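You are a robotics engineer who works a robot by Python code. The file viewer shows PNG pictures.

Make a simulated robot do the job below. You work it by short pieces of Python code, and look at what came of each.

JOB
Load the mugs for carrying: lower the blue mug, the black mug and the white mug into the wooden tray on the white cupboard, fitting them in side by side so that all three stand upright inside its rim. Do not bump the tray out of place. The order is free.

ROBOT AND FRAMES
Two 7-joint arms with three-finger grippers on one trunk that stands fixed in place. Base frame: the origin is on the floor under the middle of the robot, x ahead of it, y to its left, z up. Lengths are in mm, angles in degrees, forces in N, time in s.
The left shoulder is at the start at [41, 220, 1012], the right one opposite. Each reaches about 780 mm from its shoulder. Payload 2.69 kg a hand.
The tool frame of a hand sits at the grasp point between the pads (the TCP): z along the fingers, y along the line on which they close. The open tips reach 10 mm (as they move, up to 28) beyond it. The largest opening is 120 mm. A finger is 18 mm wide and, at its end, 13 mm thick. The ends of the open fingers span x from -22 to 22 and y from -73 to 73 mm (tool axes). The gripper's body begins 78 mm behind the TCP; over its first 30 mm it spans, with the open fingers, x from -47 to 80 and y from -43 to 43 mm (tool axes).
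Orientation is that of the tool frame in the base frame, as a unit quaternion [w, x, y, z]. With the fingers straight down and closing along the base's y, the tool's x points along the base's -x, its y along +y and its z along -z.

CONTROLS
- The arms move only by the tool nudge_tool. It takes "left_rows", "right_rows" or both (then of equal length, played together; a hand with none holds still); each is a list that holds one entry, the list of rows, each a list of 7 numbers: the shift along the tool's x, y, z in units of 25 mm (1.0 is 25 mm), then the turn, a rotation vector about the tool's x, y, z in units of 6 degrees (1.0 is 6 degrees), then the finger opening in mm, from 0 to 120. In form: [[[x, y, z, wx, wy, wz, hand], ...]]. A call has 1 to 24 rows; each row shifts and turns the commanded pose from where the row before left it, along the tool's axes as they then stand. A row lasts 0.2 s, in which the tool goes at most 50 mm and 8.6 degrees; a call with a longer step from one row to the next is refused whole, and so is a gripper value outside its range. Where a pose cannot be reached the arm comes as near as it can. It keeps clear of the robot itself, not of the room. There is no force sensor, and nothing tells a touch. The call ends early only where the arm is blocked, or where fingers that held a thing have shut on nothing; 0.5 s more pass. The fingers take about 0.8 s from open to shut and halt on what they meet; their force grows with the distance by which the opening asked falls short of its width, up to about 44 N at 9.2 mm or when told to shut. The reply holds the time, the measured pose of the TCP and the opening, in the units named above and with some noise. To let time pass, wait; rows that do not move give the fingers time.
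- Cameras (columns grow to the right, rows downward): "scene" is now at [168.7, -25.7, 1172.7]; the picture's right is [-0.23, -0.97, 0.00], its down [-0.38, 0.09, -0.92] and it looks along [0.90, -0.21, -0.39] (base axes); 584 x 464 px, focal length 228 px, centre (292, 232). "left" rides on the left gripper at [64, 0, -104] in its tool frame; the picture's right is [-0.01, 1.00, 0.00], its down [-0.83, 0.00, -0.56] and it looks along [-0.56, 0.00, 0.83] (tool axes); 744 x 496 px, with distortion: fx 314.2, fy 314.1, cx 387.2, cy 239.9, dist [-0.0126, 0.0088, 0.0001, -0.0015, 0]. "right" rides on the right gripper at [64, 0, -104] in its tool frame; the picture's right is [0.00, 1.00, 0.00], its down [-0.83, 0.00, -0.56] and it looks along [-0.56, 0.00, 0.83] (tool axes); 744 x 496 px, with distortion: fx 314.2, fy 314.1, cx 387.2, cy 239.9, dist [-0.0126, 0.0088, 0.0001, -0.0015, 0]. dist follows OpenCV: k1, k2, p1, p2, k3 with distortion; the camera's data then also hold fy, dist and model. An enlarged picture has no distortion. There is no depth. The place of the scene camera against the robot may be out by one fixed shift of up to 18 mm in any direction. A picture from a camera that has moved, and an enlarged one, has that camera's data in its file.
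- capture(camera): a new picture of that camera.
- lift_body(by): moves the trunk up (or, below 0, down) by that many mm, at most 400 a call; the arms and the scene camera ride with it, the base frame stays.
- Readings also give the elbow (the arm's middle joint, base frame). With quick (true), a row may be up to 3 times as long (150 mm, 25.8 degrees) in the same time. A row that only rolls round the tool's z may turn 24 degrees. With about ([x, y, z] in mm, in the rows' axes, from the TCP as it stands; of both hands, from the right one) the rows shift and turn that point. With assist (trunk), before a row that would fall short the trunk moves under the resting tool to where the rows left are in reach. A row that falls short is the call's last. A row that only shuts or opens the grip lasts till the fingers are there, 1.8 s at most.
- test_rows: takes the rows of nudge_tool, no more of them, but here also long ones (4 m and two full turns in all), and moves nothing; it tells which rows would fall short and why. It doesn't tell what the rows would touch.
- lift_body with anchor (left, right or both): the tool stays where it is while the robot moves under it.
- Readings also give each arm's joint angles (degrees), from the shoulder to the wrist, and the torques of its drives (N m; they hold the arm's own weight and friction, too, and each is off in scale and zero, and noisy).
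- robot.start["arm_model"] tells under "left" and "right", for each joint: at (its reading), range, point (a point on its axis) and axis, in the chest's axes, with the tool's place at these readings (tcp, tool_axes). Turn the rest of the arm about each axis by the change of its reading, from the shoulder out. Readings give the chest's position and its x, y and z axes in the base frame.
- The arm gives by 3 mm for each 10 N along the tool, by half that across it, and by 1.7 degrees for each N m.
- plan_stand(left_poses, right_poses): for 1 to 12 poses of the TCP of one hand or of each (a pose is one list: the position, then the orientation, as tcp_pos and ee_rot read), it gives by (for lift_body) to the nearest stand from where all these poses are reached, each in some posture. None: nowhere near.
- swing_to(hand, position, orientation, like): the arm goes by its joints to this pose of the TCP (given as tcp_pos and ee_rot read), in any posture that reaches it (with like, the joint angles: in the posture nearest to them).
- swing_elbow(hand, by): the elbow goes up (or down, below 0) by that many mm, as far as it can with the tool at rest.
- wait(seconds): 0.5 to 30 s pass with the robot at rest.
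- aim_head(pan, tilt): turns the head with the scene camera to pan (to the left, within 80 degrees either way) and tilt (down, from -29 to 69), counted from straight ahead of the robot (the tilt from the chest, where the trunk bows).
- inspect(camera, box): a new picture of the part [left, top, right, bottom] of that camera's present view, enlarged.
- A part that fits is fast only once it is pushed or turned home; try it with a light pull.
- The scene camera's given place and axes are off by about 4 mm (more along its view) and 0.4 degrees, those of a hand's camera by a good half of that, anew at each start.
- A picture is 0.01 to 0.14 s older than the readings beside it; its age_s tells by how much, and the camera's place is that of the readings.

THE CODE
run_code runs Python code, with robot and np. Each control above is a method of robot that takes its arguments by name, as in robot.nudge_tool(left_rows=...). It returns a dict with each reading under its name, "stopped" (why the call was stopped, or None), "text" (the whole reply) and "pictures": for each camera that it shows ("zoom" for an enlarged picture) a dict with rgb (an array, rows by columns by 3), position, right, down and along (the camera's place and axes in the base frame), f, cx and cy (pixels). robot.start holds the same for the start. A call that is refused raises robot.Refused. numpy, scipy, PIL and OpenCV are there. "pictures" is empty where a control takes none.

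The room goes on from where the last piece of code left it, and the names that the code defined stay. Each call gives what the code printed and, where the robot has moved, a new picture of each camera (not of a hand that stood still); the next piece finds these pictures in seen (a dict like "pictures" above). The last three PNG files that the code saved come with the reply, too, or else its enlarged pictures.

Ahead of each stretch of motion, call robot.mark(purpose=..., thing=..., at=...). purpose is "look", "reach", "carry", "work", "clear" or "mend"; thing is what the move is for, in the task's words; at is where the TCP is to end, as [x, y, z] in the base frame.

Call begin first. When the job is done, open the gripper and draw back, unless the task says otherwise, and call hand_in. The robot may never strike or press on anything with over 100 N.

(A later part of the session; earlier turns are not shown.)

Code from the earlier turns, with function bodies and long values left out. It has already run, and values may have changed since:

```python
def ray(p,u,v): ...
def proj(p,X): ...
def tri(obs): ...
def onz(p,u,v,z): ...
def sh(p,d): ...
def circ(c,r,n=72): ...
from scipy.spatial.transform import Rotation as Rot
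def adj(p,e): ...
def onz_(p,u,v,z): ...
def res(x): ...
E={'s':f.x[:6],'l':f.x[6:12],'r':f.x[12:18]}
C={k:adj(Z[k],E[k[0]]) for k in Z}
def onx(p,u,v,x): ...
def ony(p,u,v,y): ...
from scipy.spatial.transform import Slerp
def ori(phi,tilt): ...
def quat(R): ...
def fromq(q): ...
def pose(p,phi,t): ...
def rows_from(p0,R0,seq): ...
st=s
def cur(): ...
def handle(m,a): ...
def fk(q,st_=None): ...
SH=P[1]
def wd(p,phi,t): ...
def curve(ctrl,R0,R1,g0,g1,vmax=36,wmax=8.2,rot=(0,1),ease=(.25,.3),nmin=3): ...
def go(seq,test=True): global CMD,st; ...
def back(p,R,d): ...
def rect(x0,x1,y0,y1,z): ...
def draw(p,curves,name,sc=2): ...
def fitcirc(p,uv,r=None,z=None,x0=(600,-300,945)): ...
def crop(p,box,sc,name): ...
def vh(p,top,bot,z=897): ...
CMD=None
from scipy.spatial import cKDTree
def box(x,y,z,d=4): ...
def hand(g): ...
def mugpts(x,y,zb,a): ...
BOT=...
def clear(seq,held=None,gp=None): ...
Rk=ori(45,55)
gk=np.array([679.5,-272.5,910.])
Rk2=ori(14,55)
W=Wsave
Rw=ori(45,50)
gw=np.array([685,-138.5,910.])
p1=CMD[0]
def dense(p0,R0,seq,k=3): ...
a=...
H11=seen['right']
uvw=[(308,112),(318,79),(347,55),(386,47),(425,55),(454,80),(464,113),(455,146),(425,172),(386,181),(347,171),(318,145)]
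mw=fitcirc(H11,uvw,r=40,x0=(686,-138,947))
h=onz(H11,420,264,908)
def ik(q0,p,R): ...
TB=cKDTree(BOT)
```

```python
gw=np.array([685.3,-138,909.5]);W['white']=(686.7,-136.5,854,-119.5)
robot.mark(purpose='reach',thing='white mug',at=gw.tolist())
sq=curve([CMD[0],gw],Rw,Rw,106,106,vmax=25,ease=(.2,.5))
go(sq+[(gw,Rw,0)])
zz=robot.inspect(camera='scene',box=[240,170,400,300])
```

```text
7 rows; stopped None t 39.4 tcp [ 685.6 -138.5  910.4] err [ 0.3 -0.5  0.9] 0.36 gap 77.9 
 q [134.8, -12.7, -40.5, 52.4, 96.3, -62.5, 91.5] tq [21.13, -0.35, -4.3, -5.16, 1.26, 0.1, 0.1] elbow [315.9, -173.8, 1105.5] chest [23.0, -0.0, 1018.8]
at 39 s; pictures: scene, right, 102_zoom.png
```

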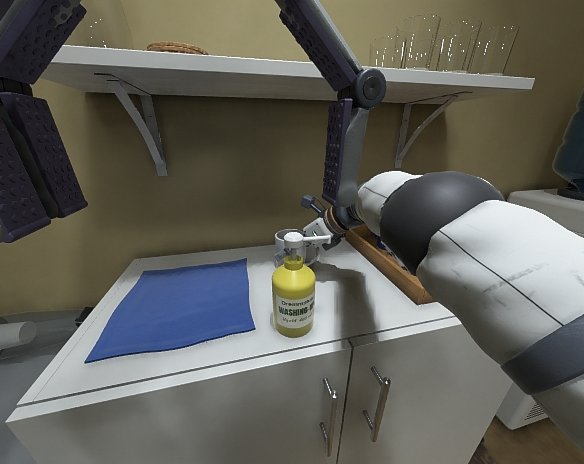

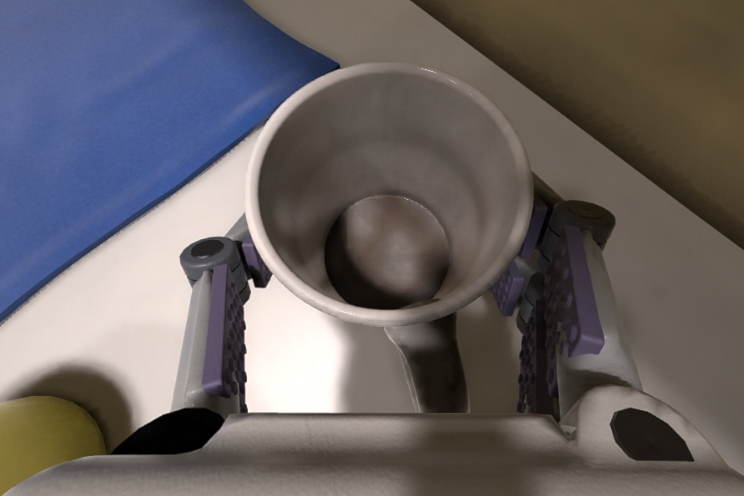

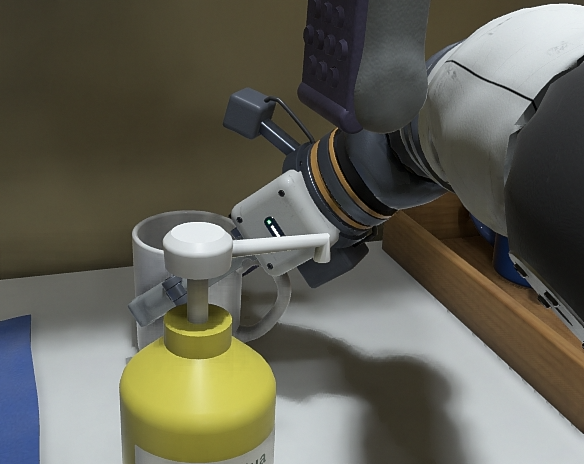

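```python
H12=seen['right'];GP=cur()
uvw=[(245,195),(260,133),(312,80),(388,62),(463,80),(517,130),(534,195),(517,255),(463,309),(388,327),(313,308),(262,255)]
mw=fitcirc(H12,uvw,r=40,x0=(686,-138,947));print(mw)
W['white']=(mw[0][0],mw[0][1],854,-119.5)
dw=np.array([550,-522,917.5]);Rw2=ori(33,50)
robot.mark(purpose='carry',thing='white mug',at=dw.tolist())
go([(gw+[0,-h*.1,h],Rw,0) for h in(4,10,17,22)])
p1=CMD[0]
sq=curve([p1,gw+[-3,-12,62],[650,-225,995],[570,-340,1010],[530,-440,1014],[532,-505,1000],dw+[-2,0,50],dw+[0,0,32],dw+[0,0,20]],Rw,Rw2,0,0,vmax=31,wmax=7,rot=(.25,.75),ease=(.2,.4))
clear(dense(p1,Rw,sq+[(dw,Rw2,0)],2),'white',GP);print(robot.test_rows(right_rows=[rows_from(p1,Rw,sq)])['text'])
for p,R,g in sq:print(p.round(),round(np.linalg.norm(back(p,R,220)-SH)),end=' ');clear([(p,R,g)],'white',GP)
```

```text
(array([ 689.1, -137.4,  948. ]), np.float64(0.4))
4 rows; stopped None t 40.6 tcp [ 685.7 -140.8  933.6] err [ 0.4 -0.6  2.1] 0.3 gap 77.9 
 q [136.6, -12.0, -41.0, 50.9, 94.3, -64.0, 94.4] tq [22.58, 0.46, -4.07, -5.59, 1.9, 0.23, 0.05] elbow [312.8, -177.7, 1112.5] chest [23.1, -0.0, 1018.8]
46 rows; clear {'tray': (11, 45), 'bottle': (69, 0), 'black': (9, 45), 'black_h': (66, 22)}
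every row is in reach
[ 684. -143.  941.] 529 1 rows; clear {'bottle': (70, 0)}
[ 682. -150.  954.] 529 1 rows; clear {'bottle': (73, 0)}
[ 676. -164.  968.] 527 1 rows; clear {'bottle': (80, 0)}
[ 667. -184.  979.] 523 1 rows; clear {}
[ 654. -209.  988.] 518 1 rows; clear {}
[ 640. -234.  993.] 511 1 rows; clear {}
[ 625. -259.  998.] 503 1 rows; clear {'tray': (74, 0)}
[ 609. -284. 1002.] 495 1 rows; clear {'tray': (59, 0)}
[ 594. -309. 1005.] 487 1 rows; clear {'tray': (52, 0)}
[ 579. -334. 1008.] 481 1 rows; clear {'tray': (54, 0), 'black': (65, 0), 'black_h': (73, 0)}
[ 565. -360. 1010.] 478 1 rows; clear {'tray': (56, 0), 'black': (51, 0), 'black_h': (68, 0)}
[ 552. -387. 1011.] 479 1 rows; clear {'tray': (50, 0), 'black': (37, 0), 'black_h': (68, 0)}
[ 542. -415. 1012.] 483 1 rows; clear {'tray': (43, 0), 'black': (30, 0), 'black_h': (67, 0)}
[ 535. -443. 1010.] 492 1 rows; clear {'tray': (39, 0), 'black': (22, 0), 'black_h': (70, 0)}
[ 532. -468. 1007.] 506 1 rows; clear {'tray': (35, 0), 'black': (19, 0), 'black_h': (75, 0)}
[ 533. -490. 1000.] 519 1 rows; clear {'tray': (29, 0), 'black': (17, 0)}
[ 537. -507.  990.] 531 1 rows; clear {'tray': (22, 0), 'black': (16, 0)}
[ 543. -516.  976.] 539 1 rows; clear {'tray': (21, 0), 'black': (14, 0)}
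[ 547. -520.  963.] 543 1 rows; clear {'tray': (22, 0), 'black': (11, 0)}
[ 549. -522.  952.] 543 1 rows; clear {'tray': (21, 0), 'black': (10, 0)}
[ 550. -522.  943.] 542 1 rows; clear {'tray': (18, 0), 'black': (9, 0)}
[ 550. -522.  938.] 542 1 rows; clear {'tray': (16, 0), 'black': (9, 0)}
at 41 s; pictures: scene, right
```

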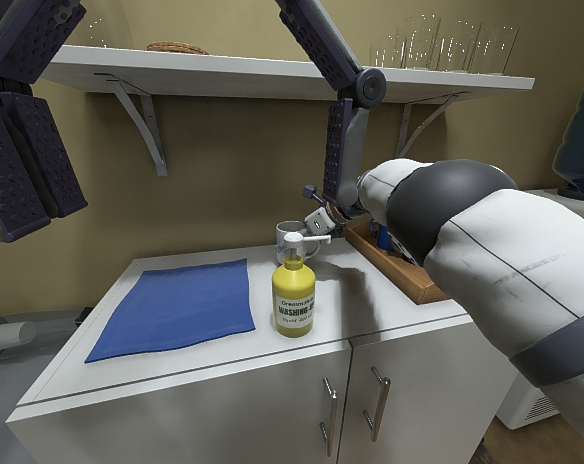

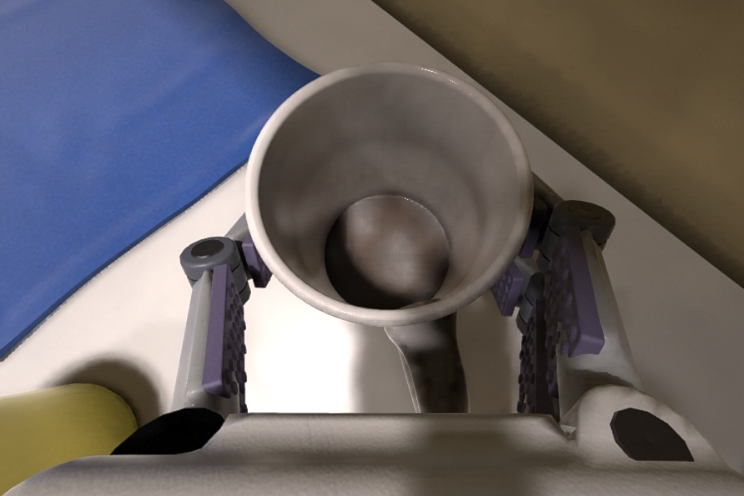

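```python
dw=np.array([548.5,-521.5,917.5])
sq=curve([p1,gw+[-3,-12,62],[650,-225,995],[570,-340,1010],[530,-440,1014],[532,-505,1000],dw+[-2,0,50],dw+[0,0,32],dw+[0,0,20]],Rw,Rw2,0,0,vmax=31,wmax=7,rot=(.25,.75),ease=(.2,.4))
robot.mark(purpose='carry',thing='white mug',at=dw.tolist())
go(sq)
zz=robot.inspect(camera='scene',box=[380,190,540,315])
```

```text
21 rows; stopped None t 45.1 tcp [ 548.4 -521.1  938. ] err [-0.1  0.4  0.5] 0.24 gap 77.9 
 q [140.7, 31.6, -52.3, 43.0, 83.5, -84.4, 79.8] tq [17.81, -7.95, -2.32, -5.58, 1.9, -0.19, 0.05] elbow [256.6, -391.6, 1110.5] chest [23.4, -0.2, 1018.2]
at 45 s; pictures: scene, right, 110_zoom.png
```

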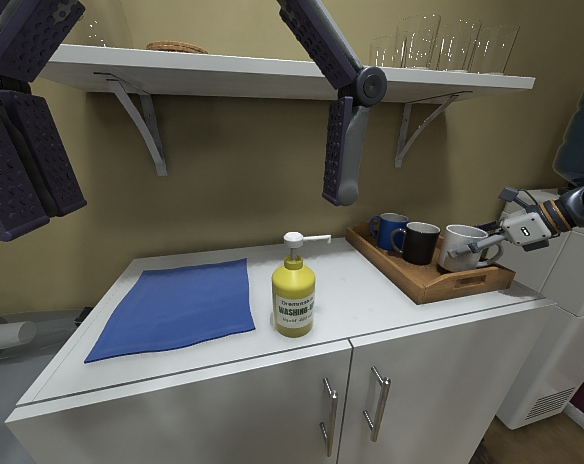

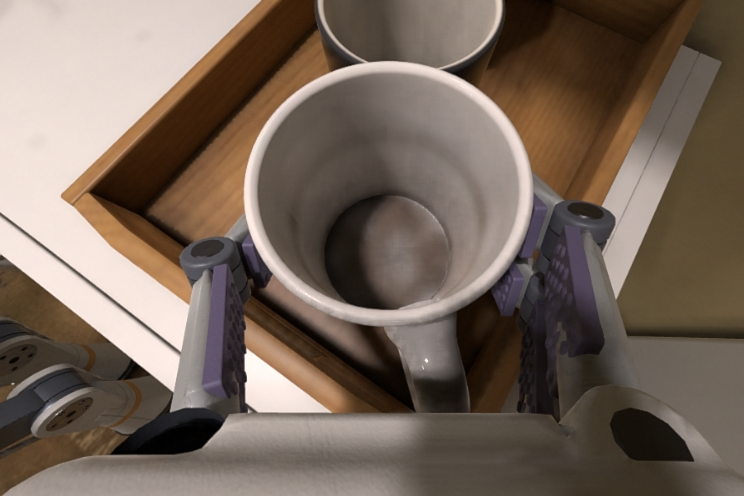

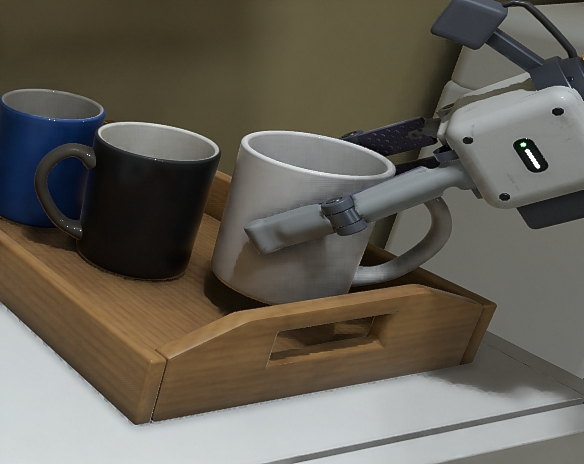

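```python
H13=seen['right']
print('white',fitcirc(H13,uvw,r=40,x0=(550,-520,975)))
print('black',fitcirc(H13,[(315,5),(319,28),(333,51),(350,65),(462,69),(485,53),(500,30),(505,5)],z=956,x0=(632,-480,40)))
print('near-left top',onz(H13,61,195,897),'floor corner',onz(H13,143,212,863),'near wall floor',onz(H13,330,350,863),onz(H13,400,402,863),'right wall floor',onz(H13,470,368,863),onz(H13,600,130,863),onz(H13,643,43,863))
```

```text
white (array([ 550.6, -521.9,  974.6]), np.float64(0.5))
black (array([ 630.4, -480.2,   39.3]), np.float64(0.5))
near-left top [ 479.1 -357.6  897. ] floor corner [ 491.8 -370.6  863. ] near wall floor [ 489.4 -521.9  863. ] [ 488.5 -570.1  863. ] right wall floor [ 524.7 -593.9  863. ] [ 712.6 -595.6  863. ] [ 805.  -593.5  863. ]
at 45 s; pictures: none, as the robot has not moved
```

```python
dw=np.array([549,-522,916.5])
robot.mark(purpose='carry',thing='white mug',at=dw.tolist())
go([(dw+[0,0,h],Rw2,0) for h in(13,6,2,0)])
print('white',fitcirc(robot.capture(camera='right')['pictures']['right'],uvw,r=40,x0=(550,-520,956)))
zz=robot.inspect(camera='scene',box=[380,190,540,315])
```

```text
4 rows; stopped None t 46.2 tcp [ 549.9 -520.4  919.3] err [0.9 1.6 2.8] 0.29 gap 77.9 
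 q [139.2, 31.6, -50.7, 44.9, 84.0, -82.7, 77.0] tq [14.61, -6.51, -2.62, -4.46, 0.78, -0.26, 0.2] elbow [257.9, -392.2, 1107.0] chest [22.8, 0.2, 1018.4]
white (array([ 551.2, -520.7,  958.2]), np.float64(0.4))
at 46 s; pictures: scene, right, 115_zoom.png
```

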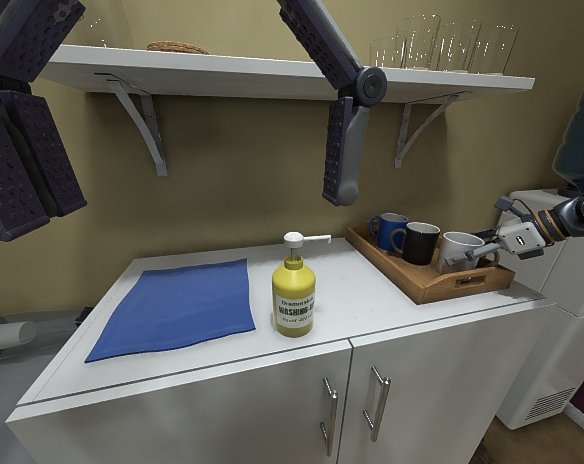

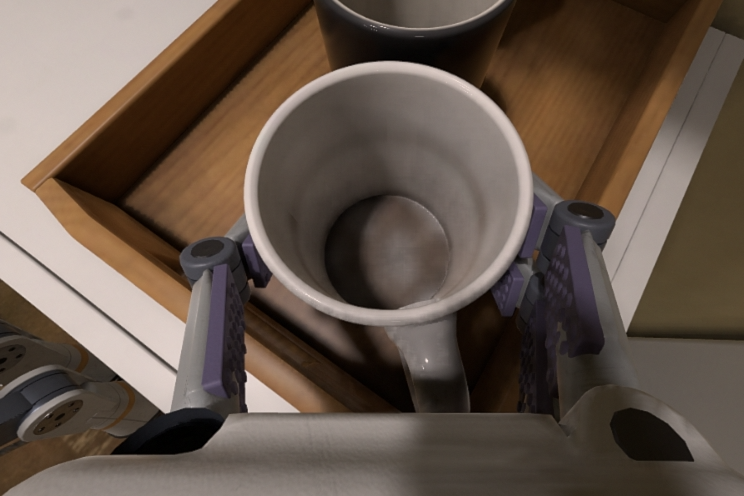

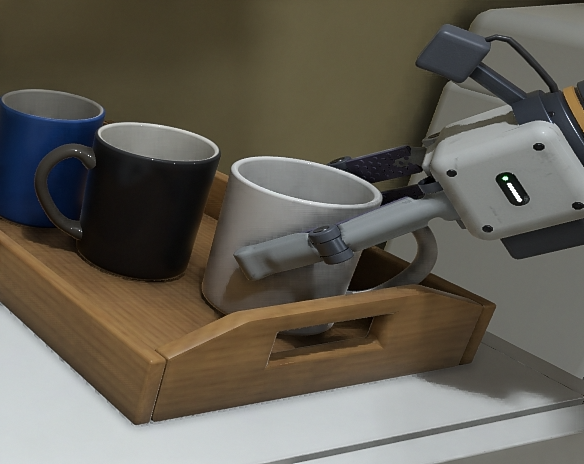

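```python
W['white']=(551.2,-521,862,228.5);p1=CMD[0]
end=np.array([470,-535,1045.])
a=curve([p1,back(p1,Rw2,25)+[0,0,22],back(p1,Rw2,55)+[0,0,55],end],Rw2,Rw2,100,100,vmax=30,ease=(.3,.3))
clear([(p1,Rw2,100)]+dense(p1,Rw2,a))
robot.mark(purpose='clear',thing='white mug',at=end.tolist())
go([(p1,Rw2,100)]+a)
zz=robot.inspect(camera='scene',box=[335,190,535,330])
```

```text
22 rows; clear {'tray': (6, 0), 'black': (36, 0), 'white': (8, 0), 'white_h': (9, 0)}
8 rows; stopped None t 48.7 tcp [ 468.7 -537.1 1046.7] err [-1.3 -2.1  1.7] 0.34 gap 100.2 
 q [159.7, 28.6, -64.9, 52.4, 76.3, -94.9, 79.4] tq [12.26, -10.25, -1.89, -5.38, 1.33, -0.27, 0.1] elbow [212.8, -382.2, 1185.1] chest [23.2, -0.1, 1018.6]
at 49 s; pictures: scene, right, 119_zoom.png
```

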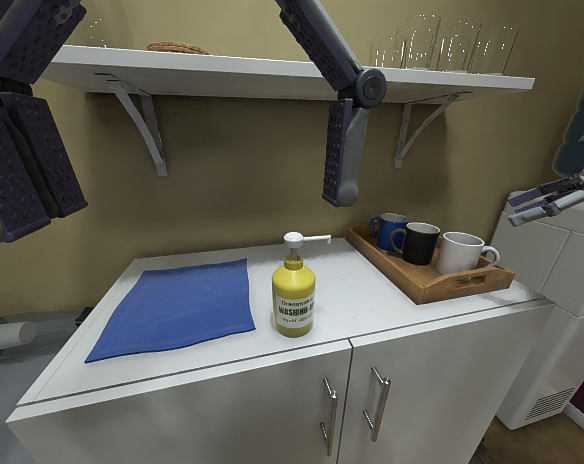

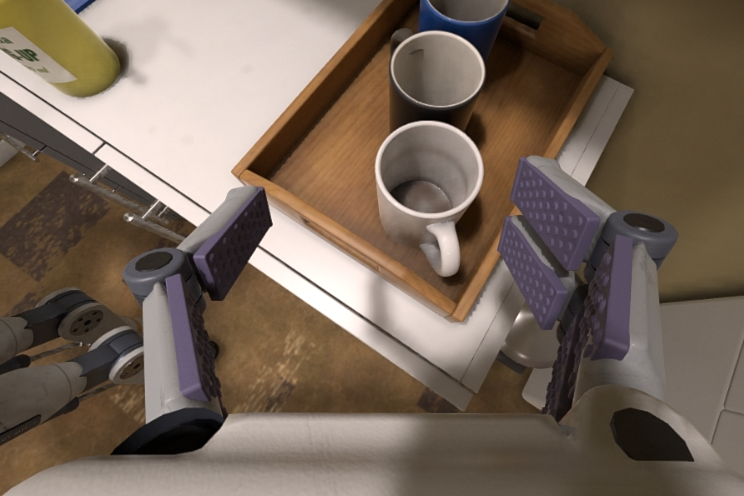

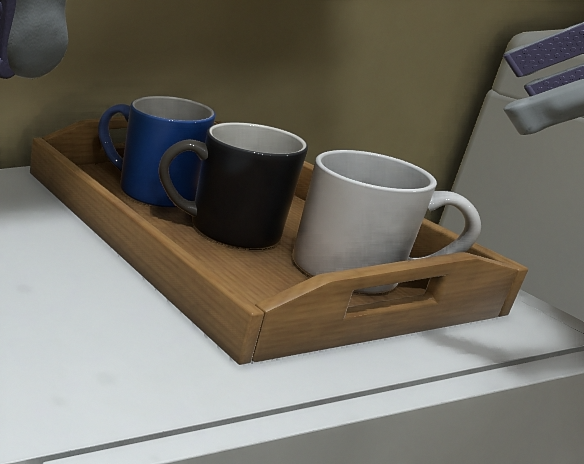

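```python
SF=adj(zz['pictures']['zoom'],E['s'])
print('tray now',onz(SF,239,365,856),onz(SF,508,316,856),'start',onz(C['s2'],220,356,856),onz(C['s2'],503,305,856))
cs=[rect(476,814,-356,-603,897)]
for n,w in W.items():cs+=[circ([w[0],w[1],956.5],40),circ([w[0],w[1],864],37)]
draw(SF,cs,'a.png');draw(seen['right'],cs,'b.png')
```

```text
tray now [ 475.4 -354.9  856. ] [ 474.3 -599.5  856. ] start [ 476.5 -355.5  856. ] [ 475.1 -600.2  856. ]
at 49 s; pictures: a.png, b.png
```

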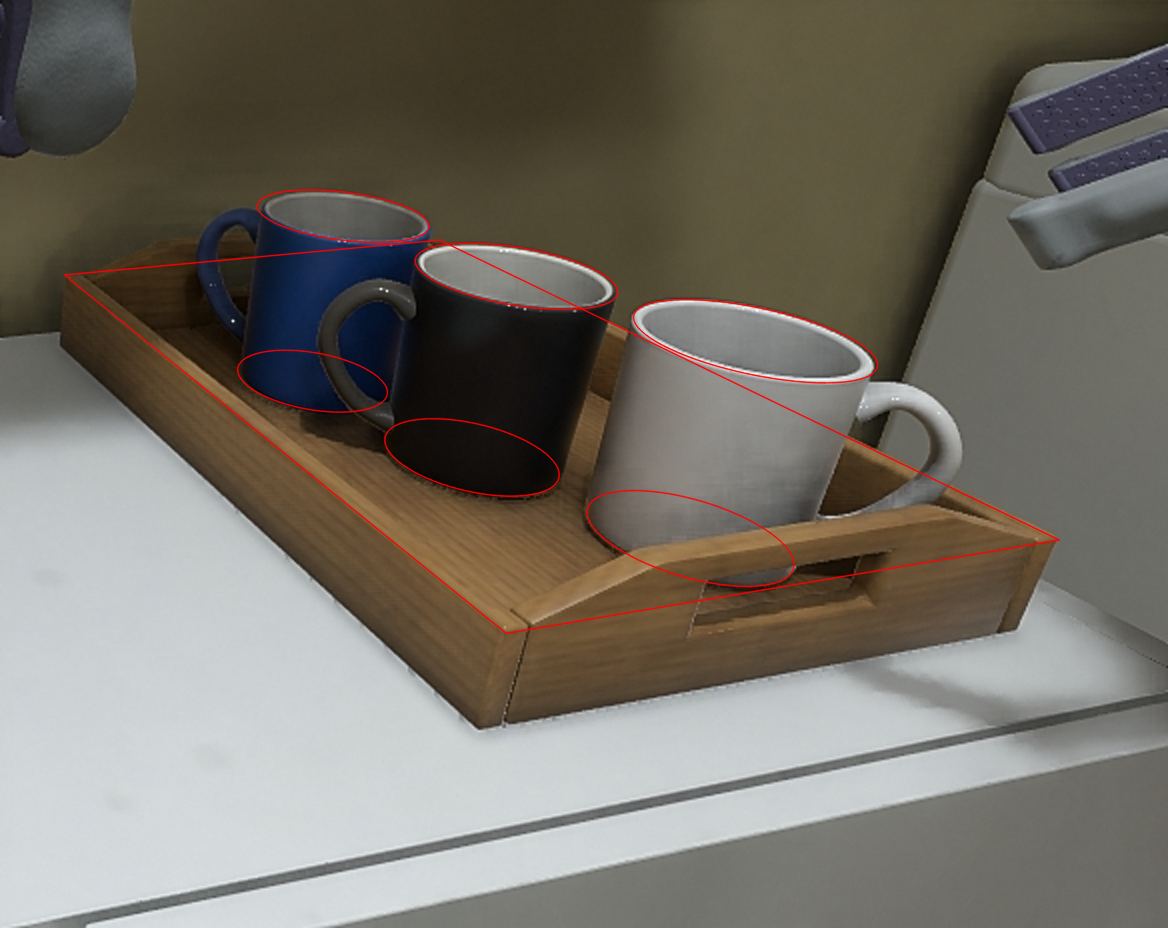

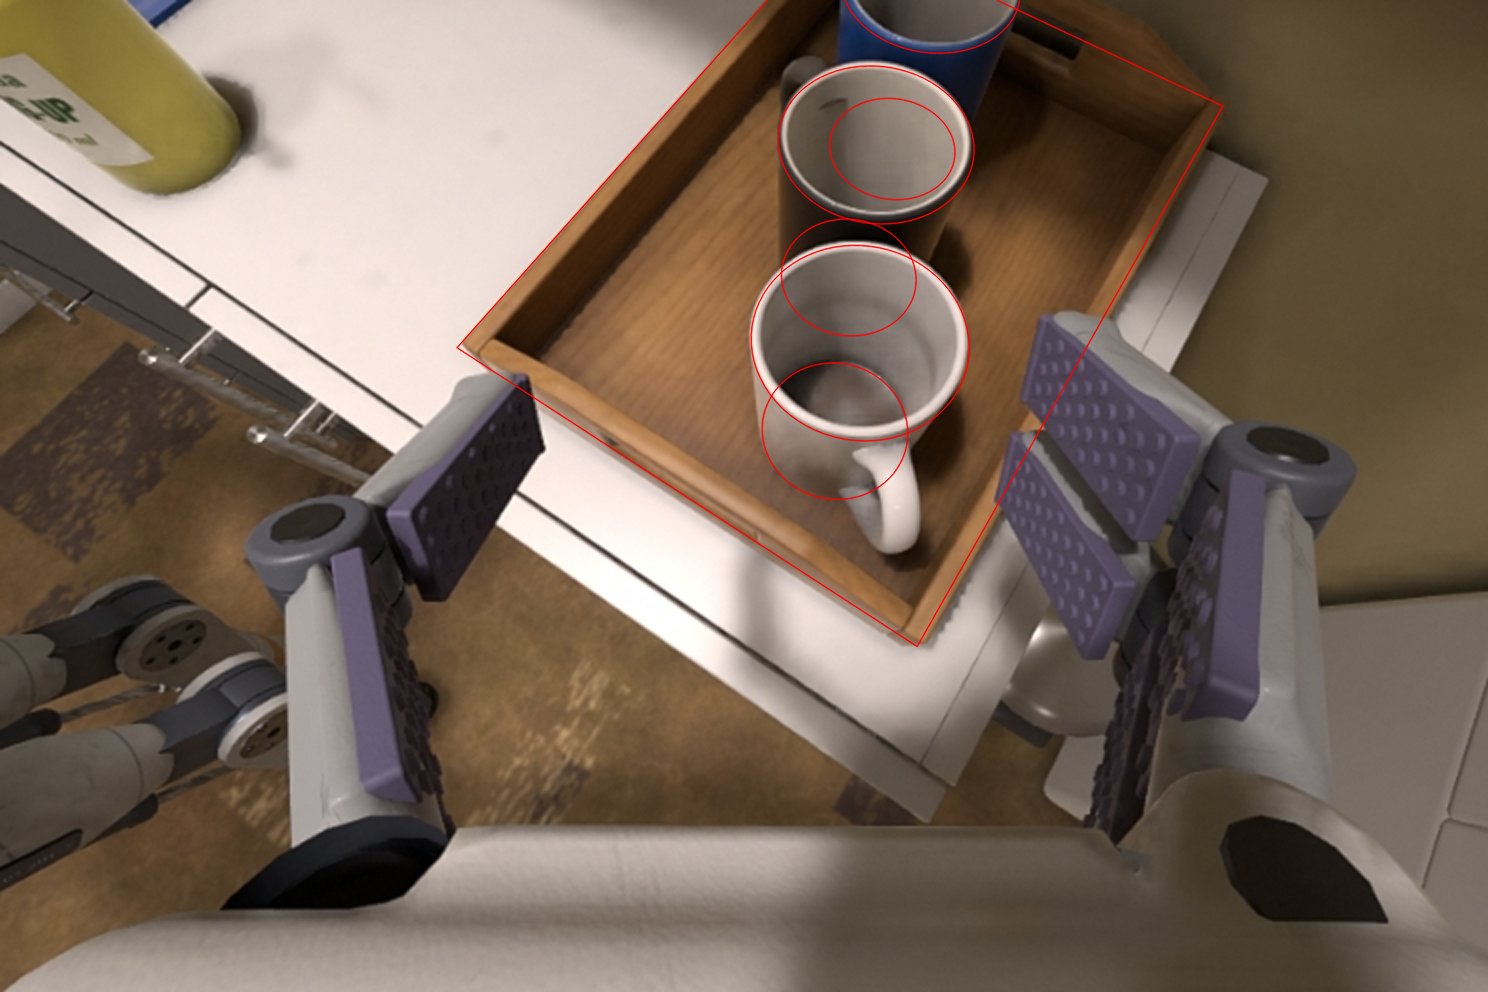

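Request:
hand_in()

```text
Handed in.
```

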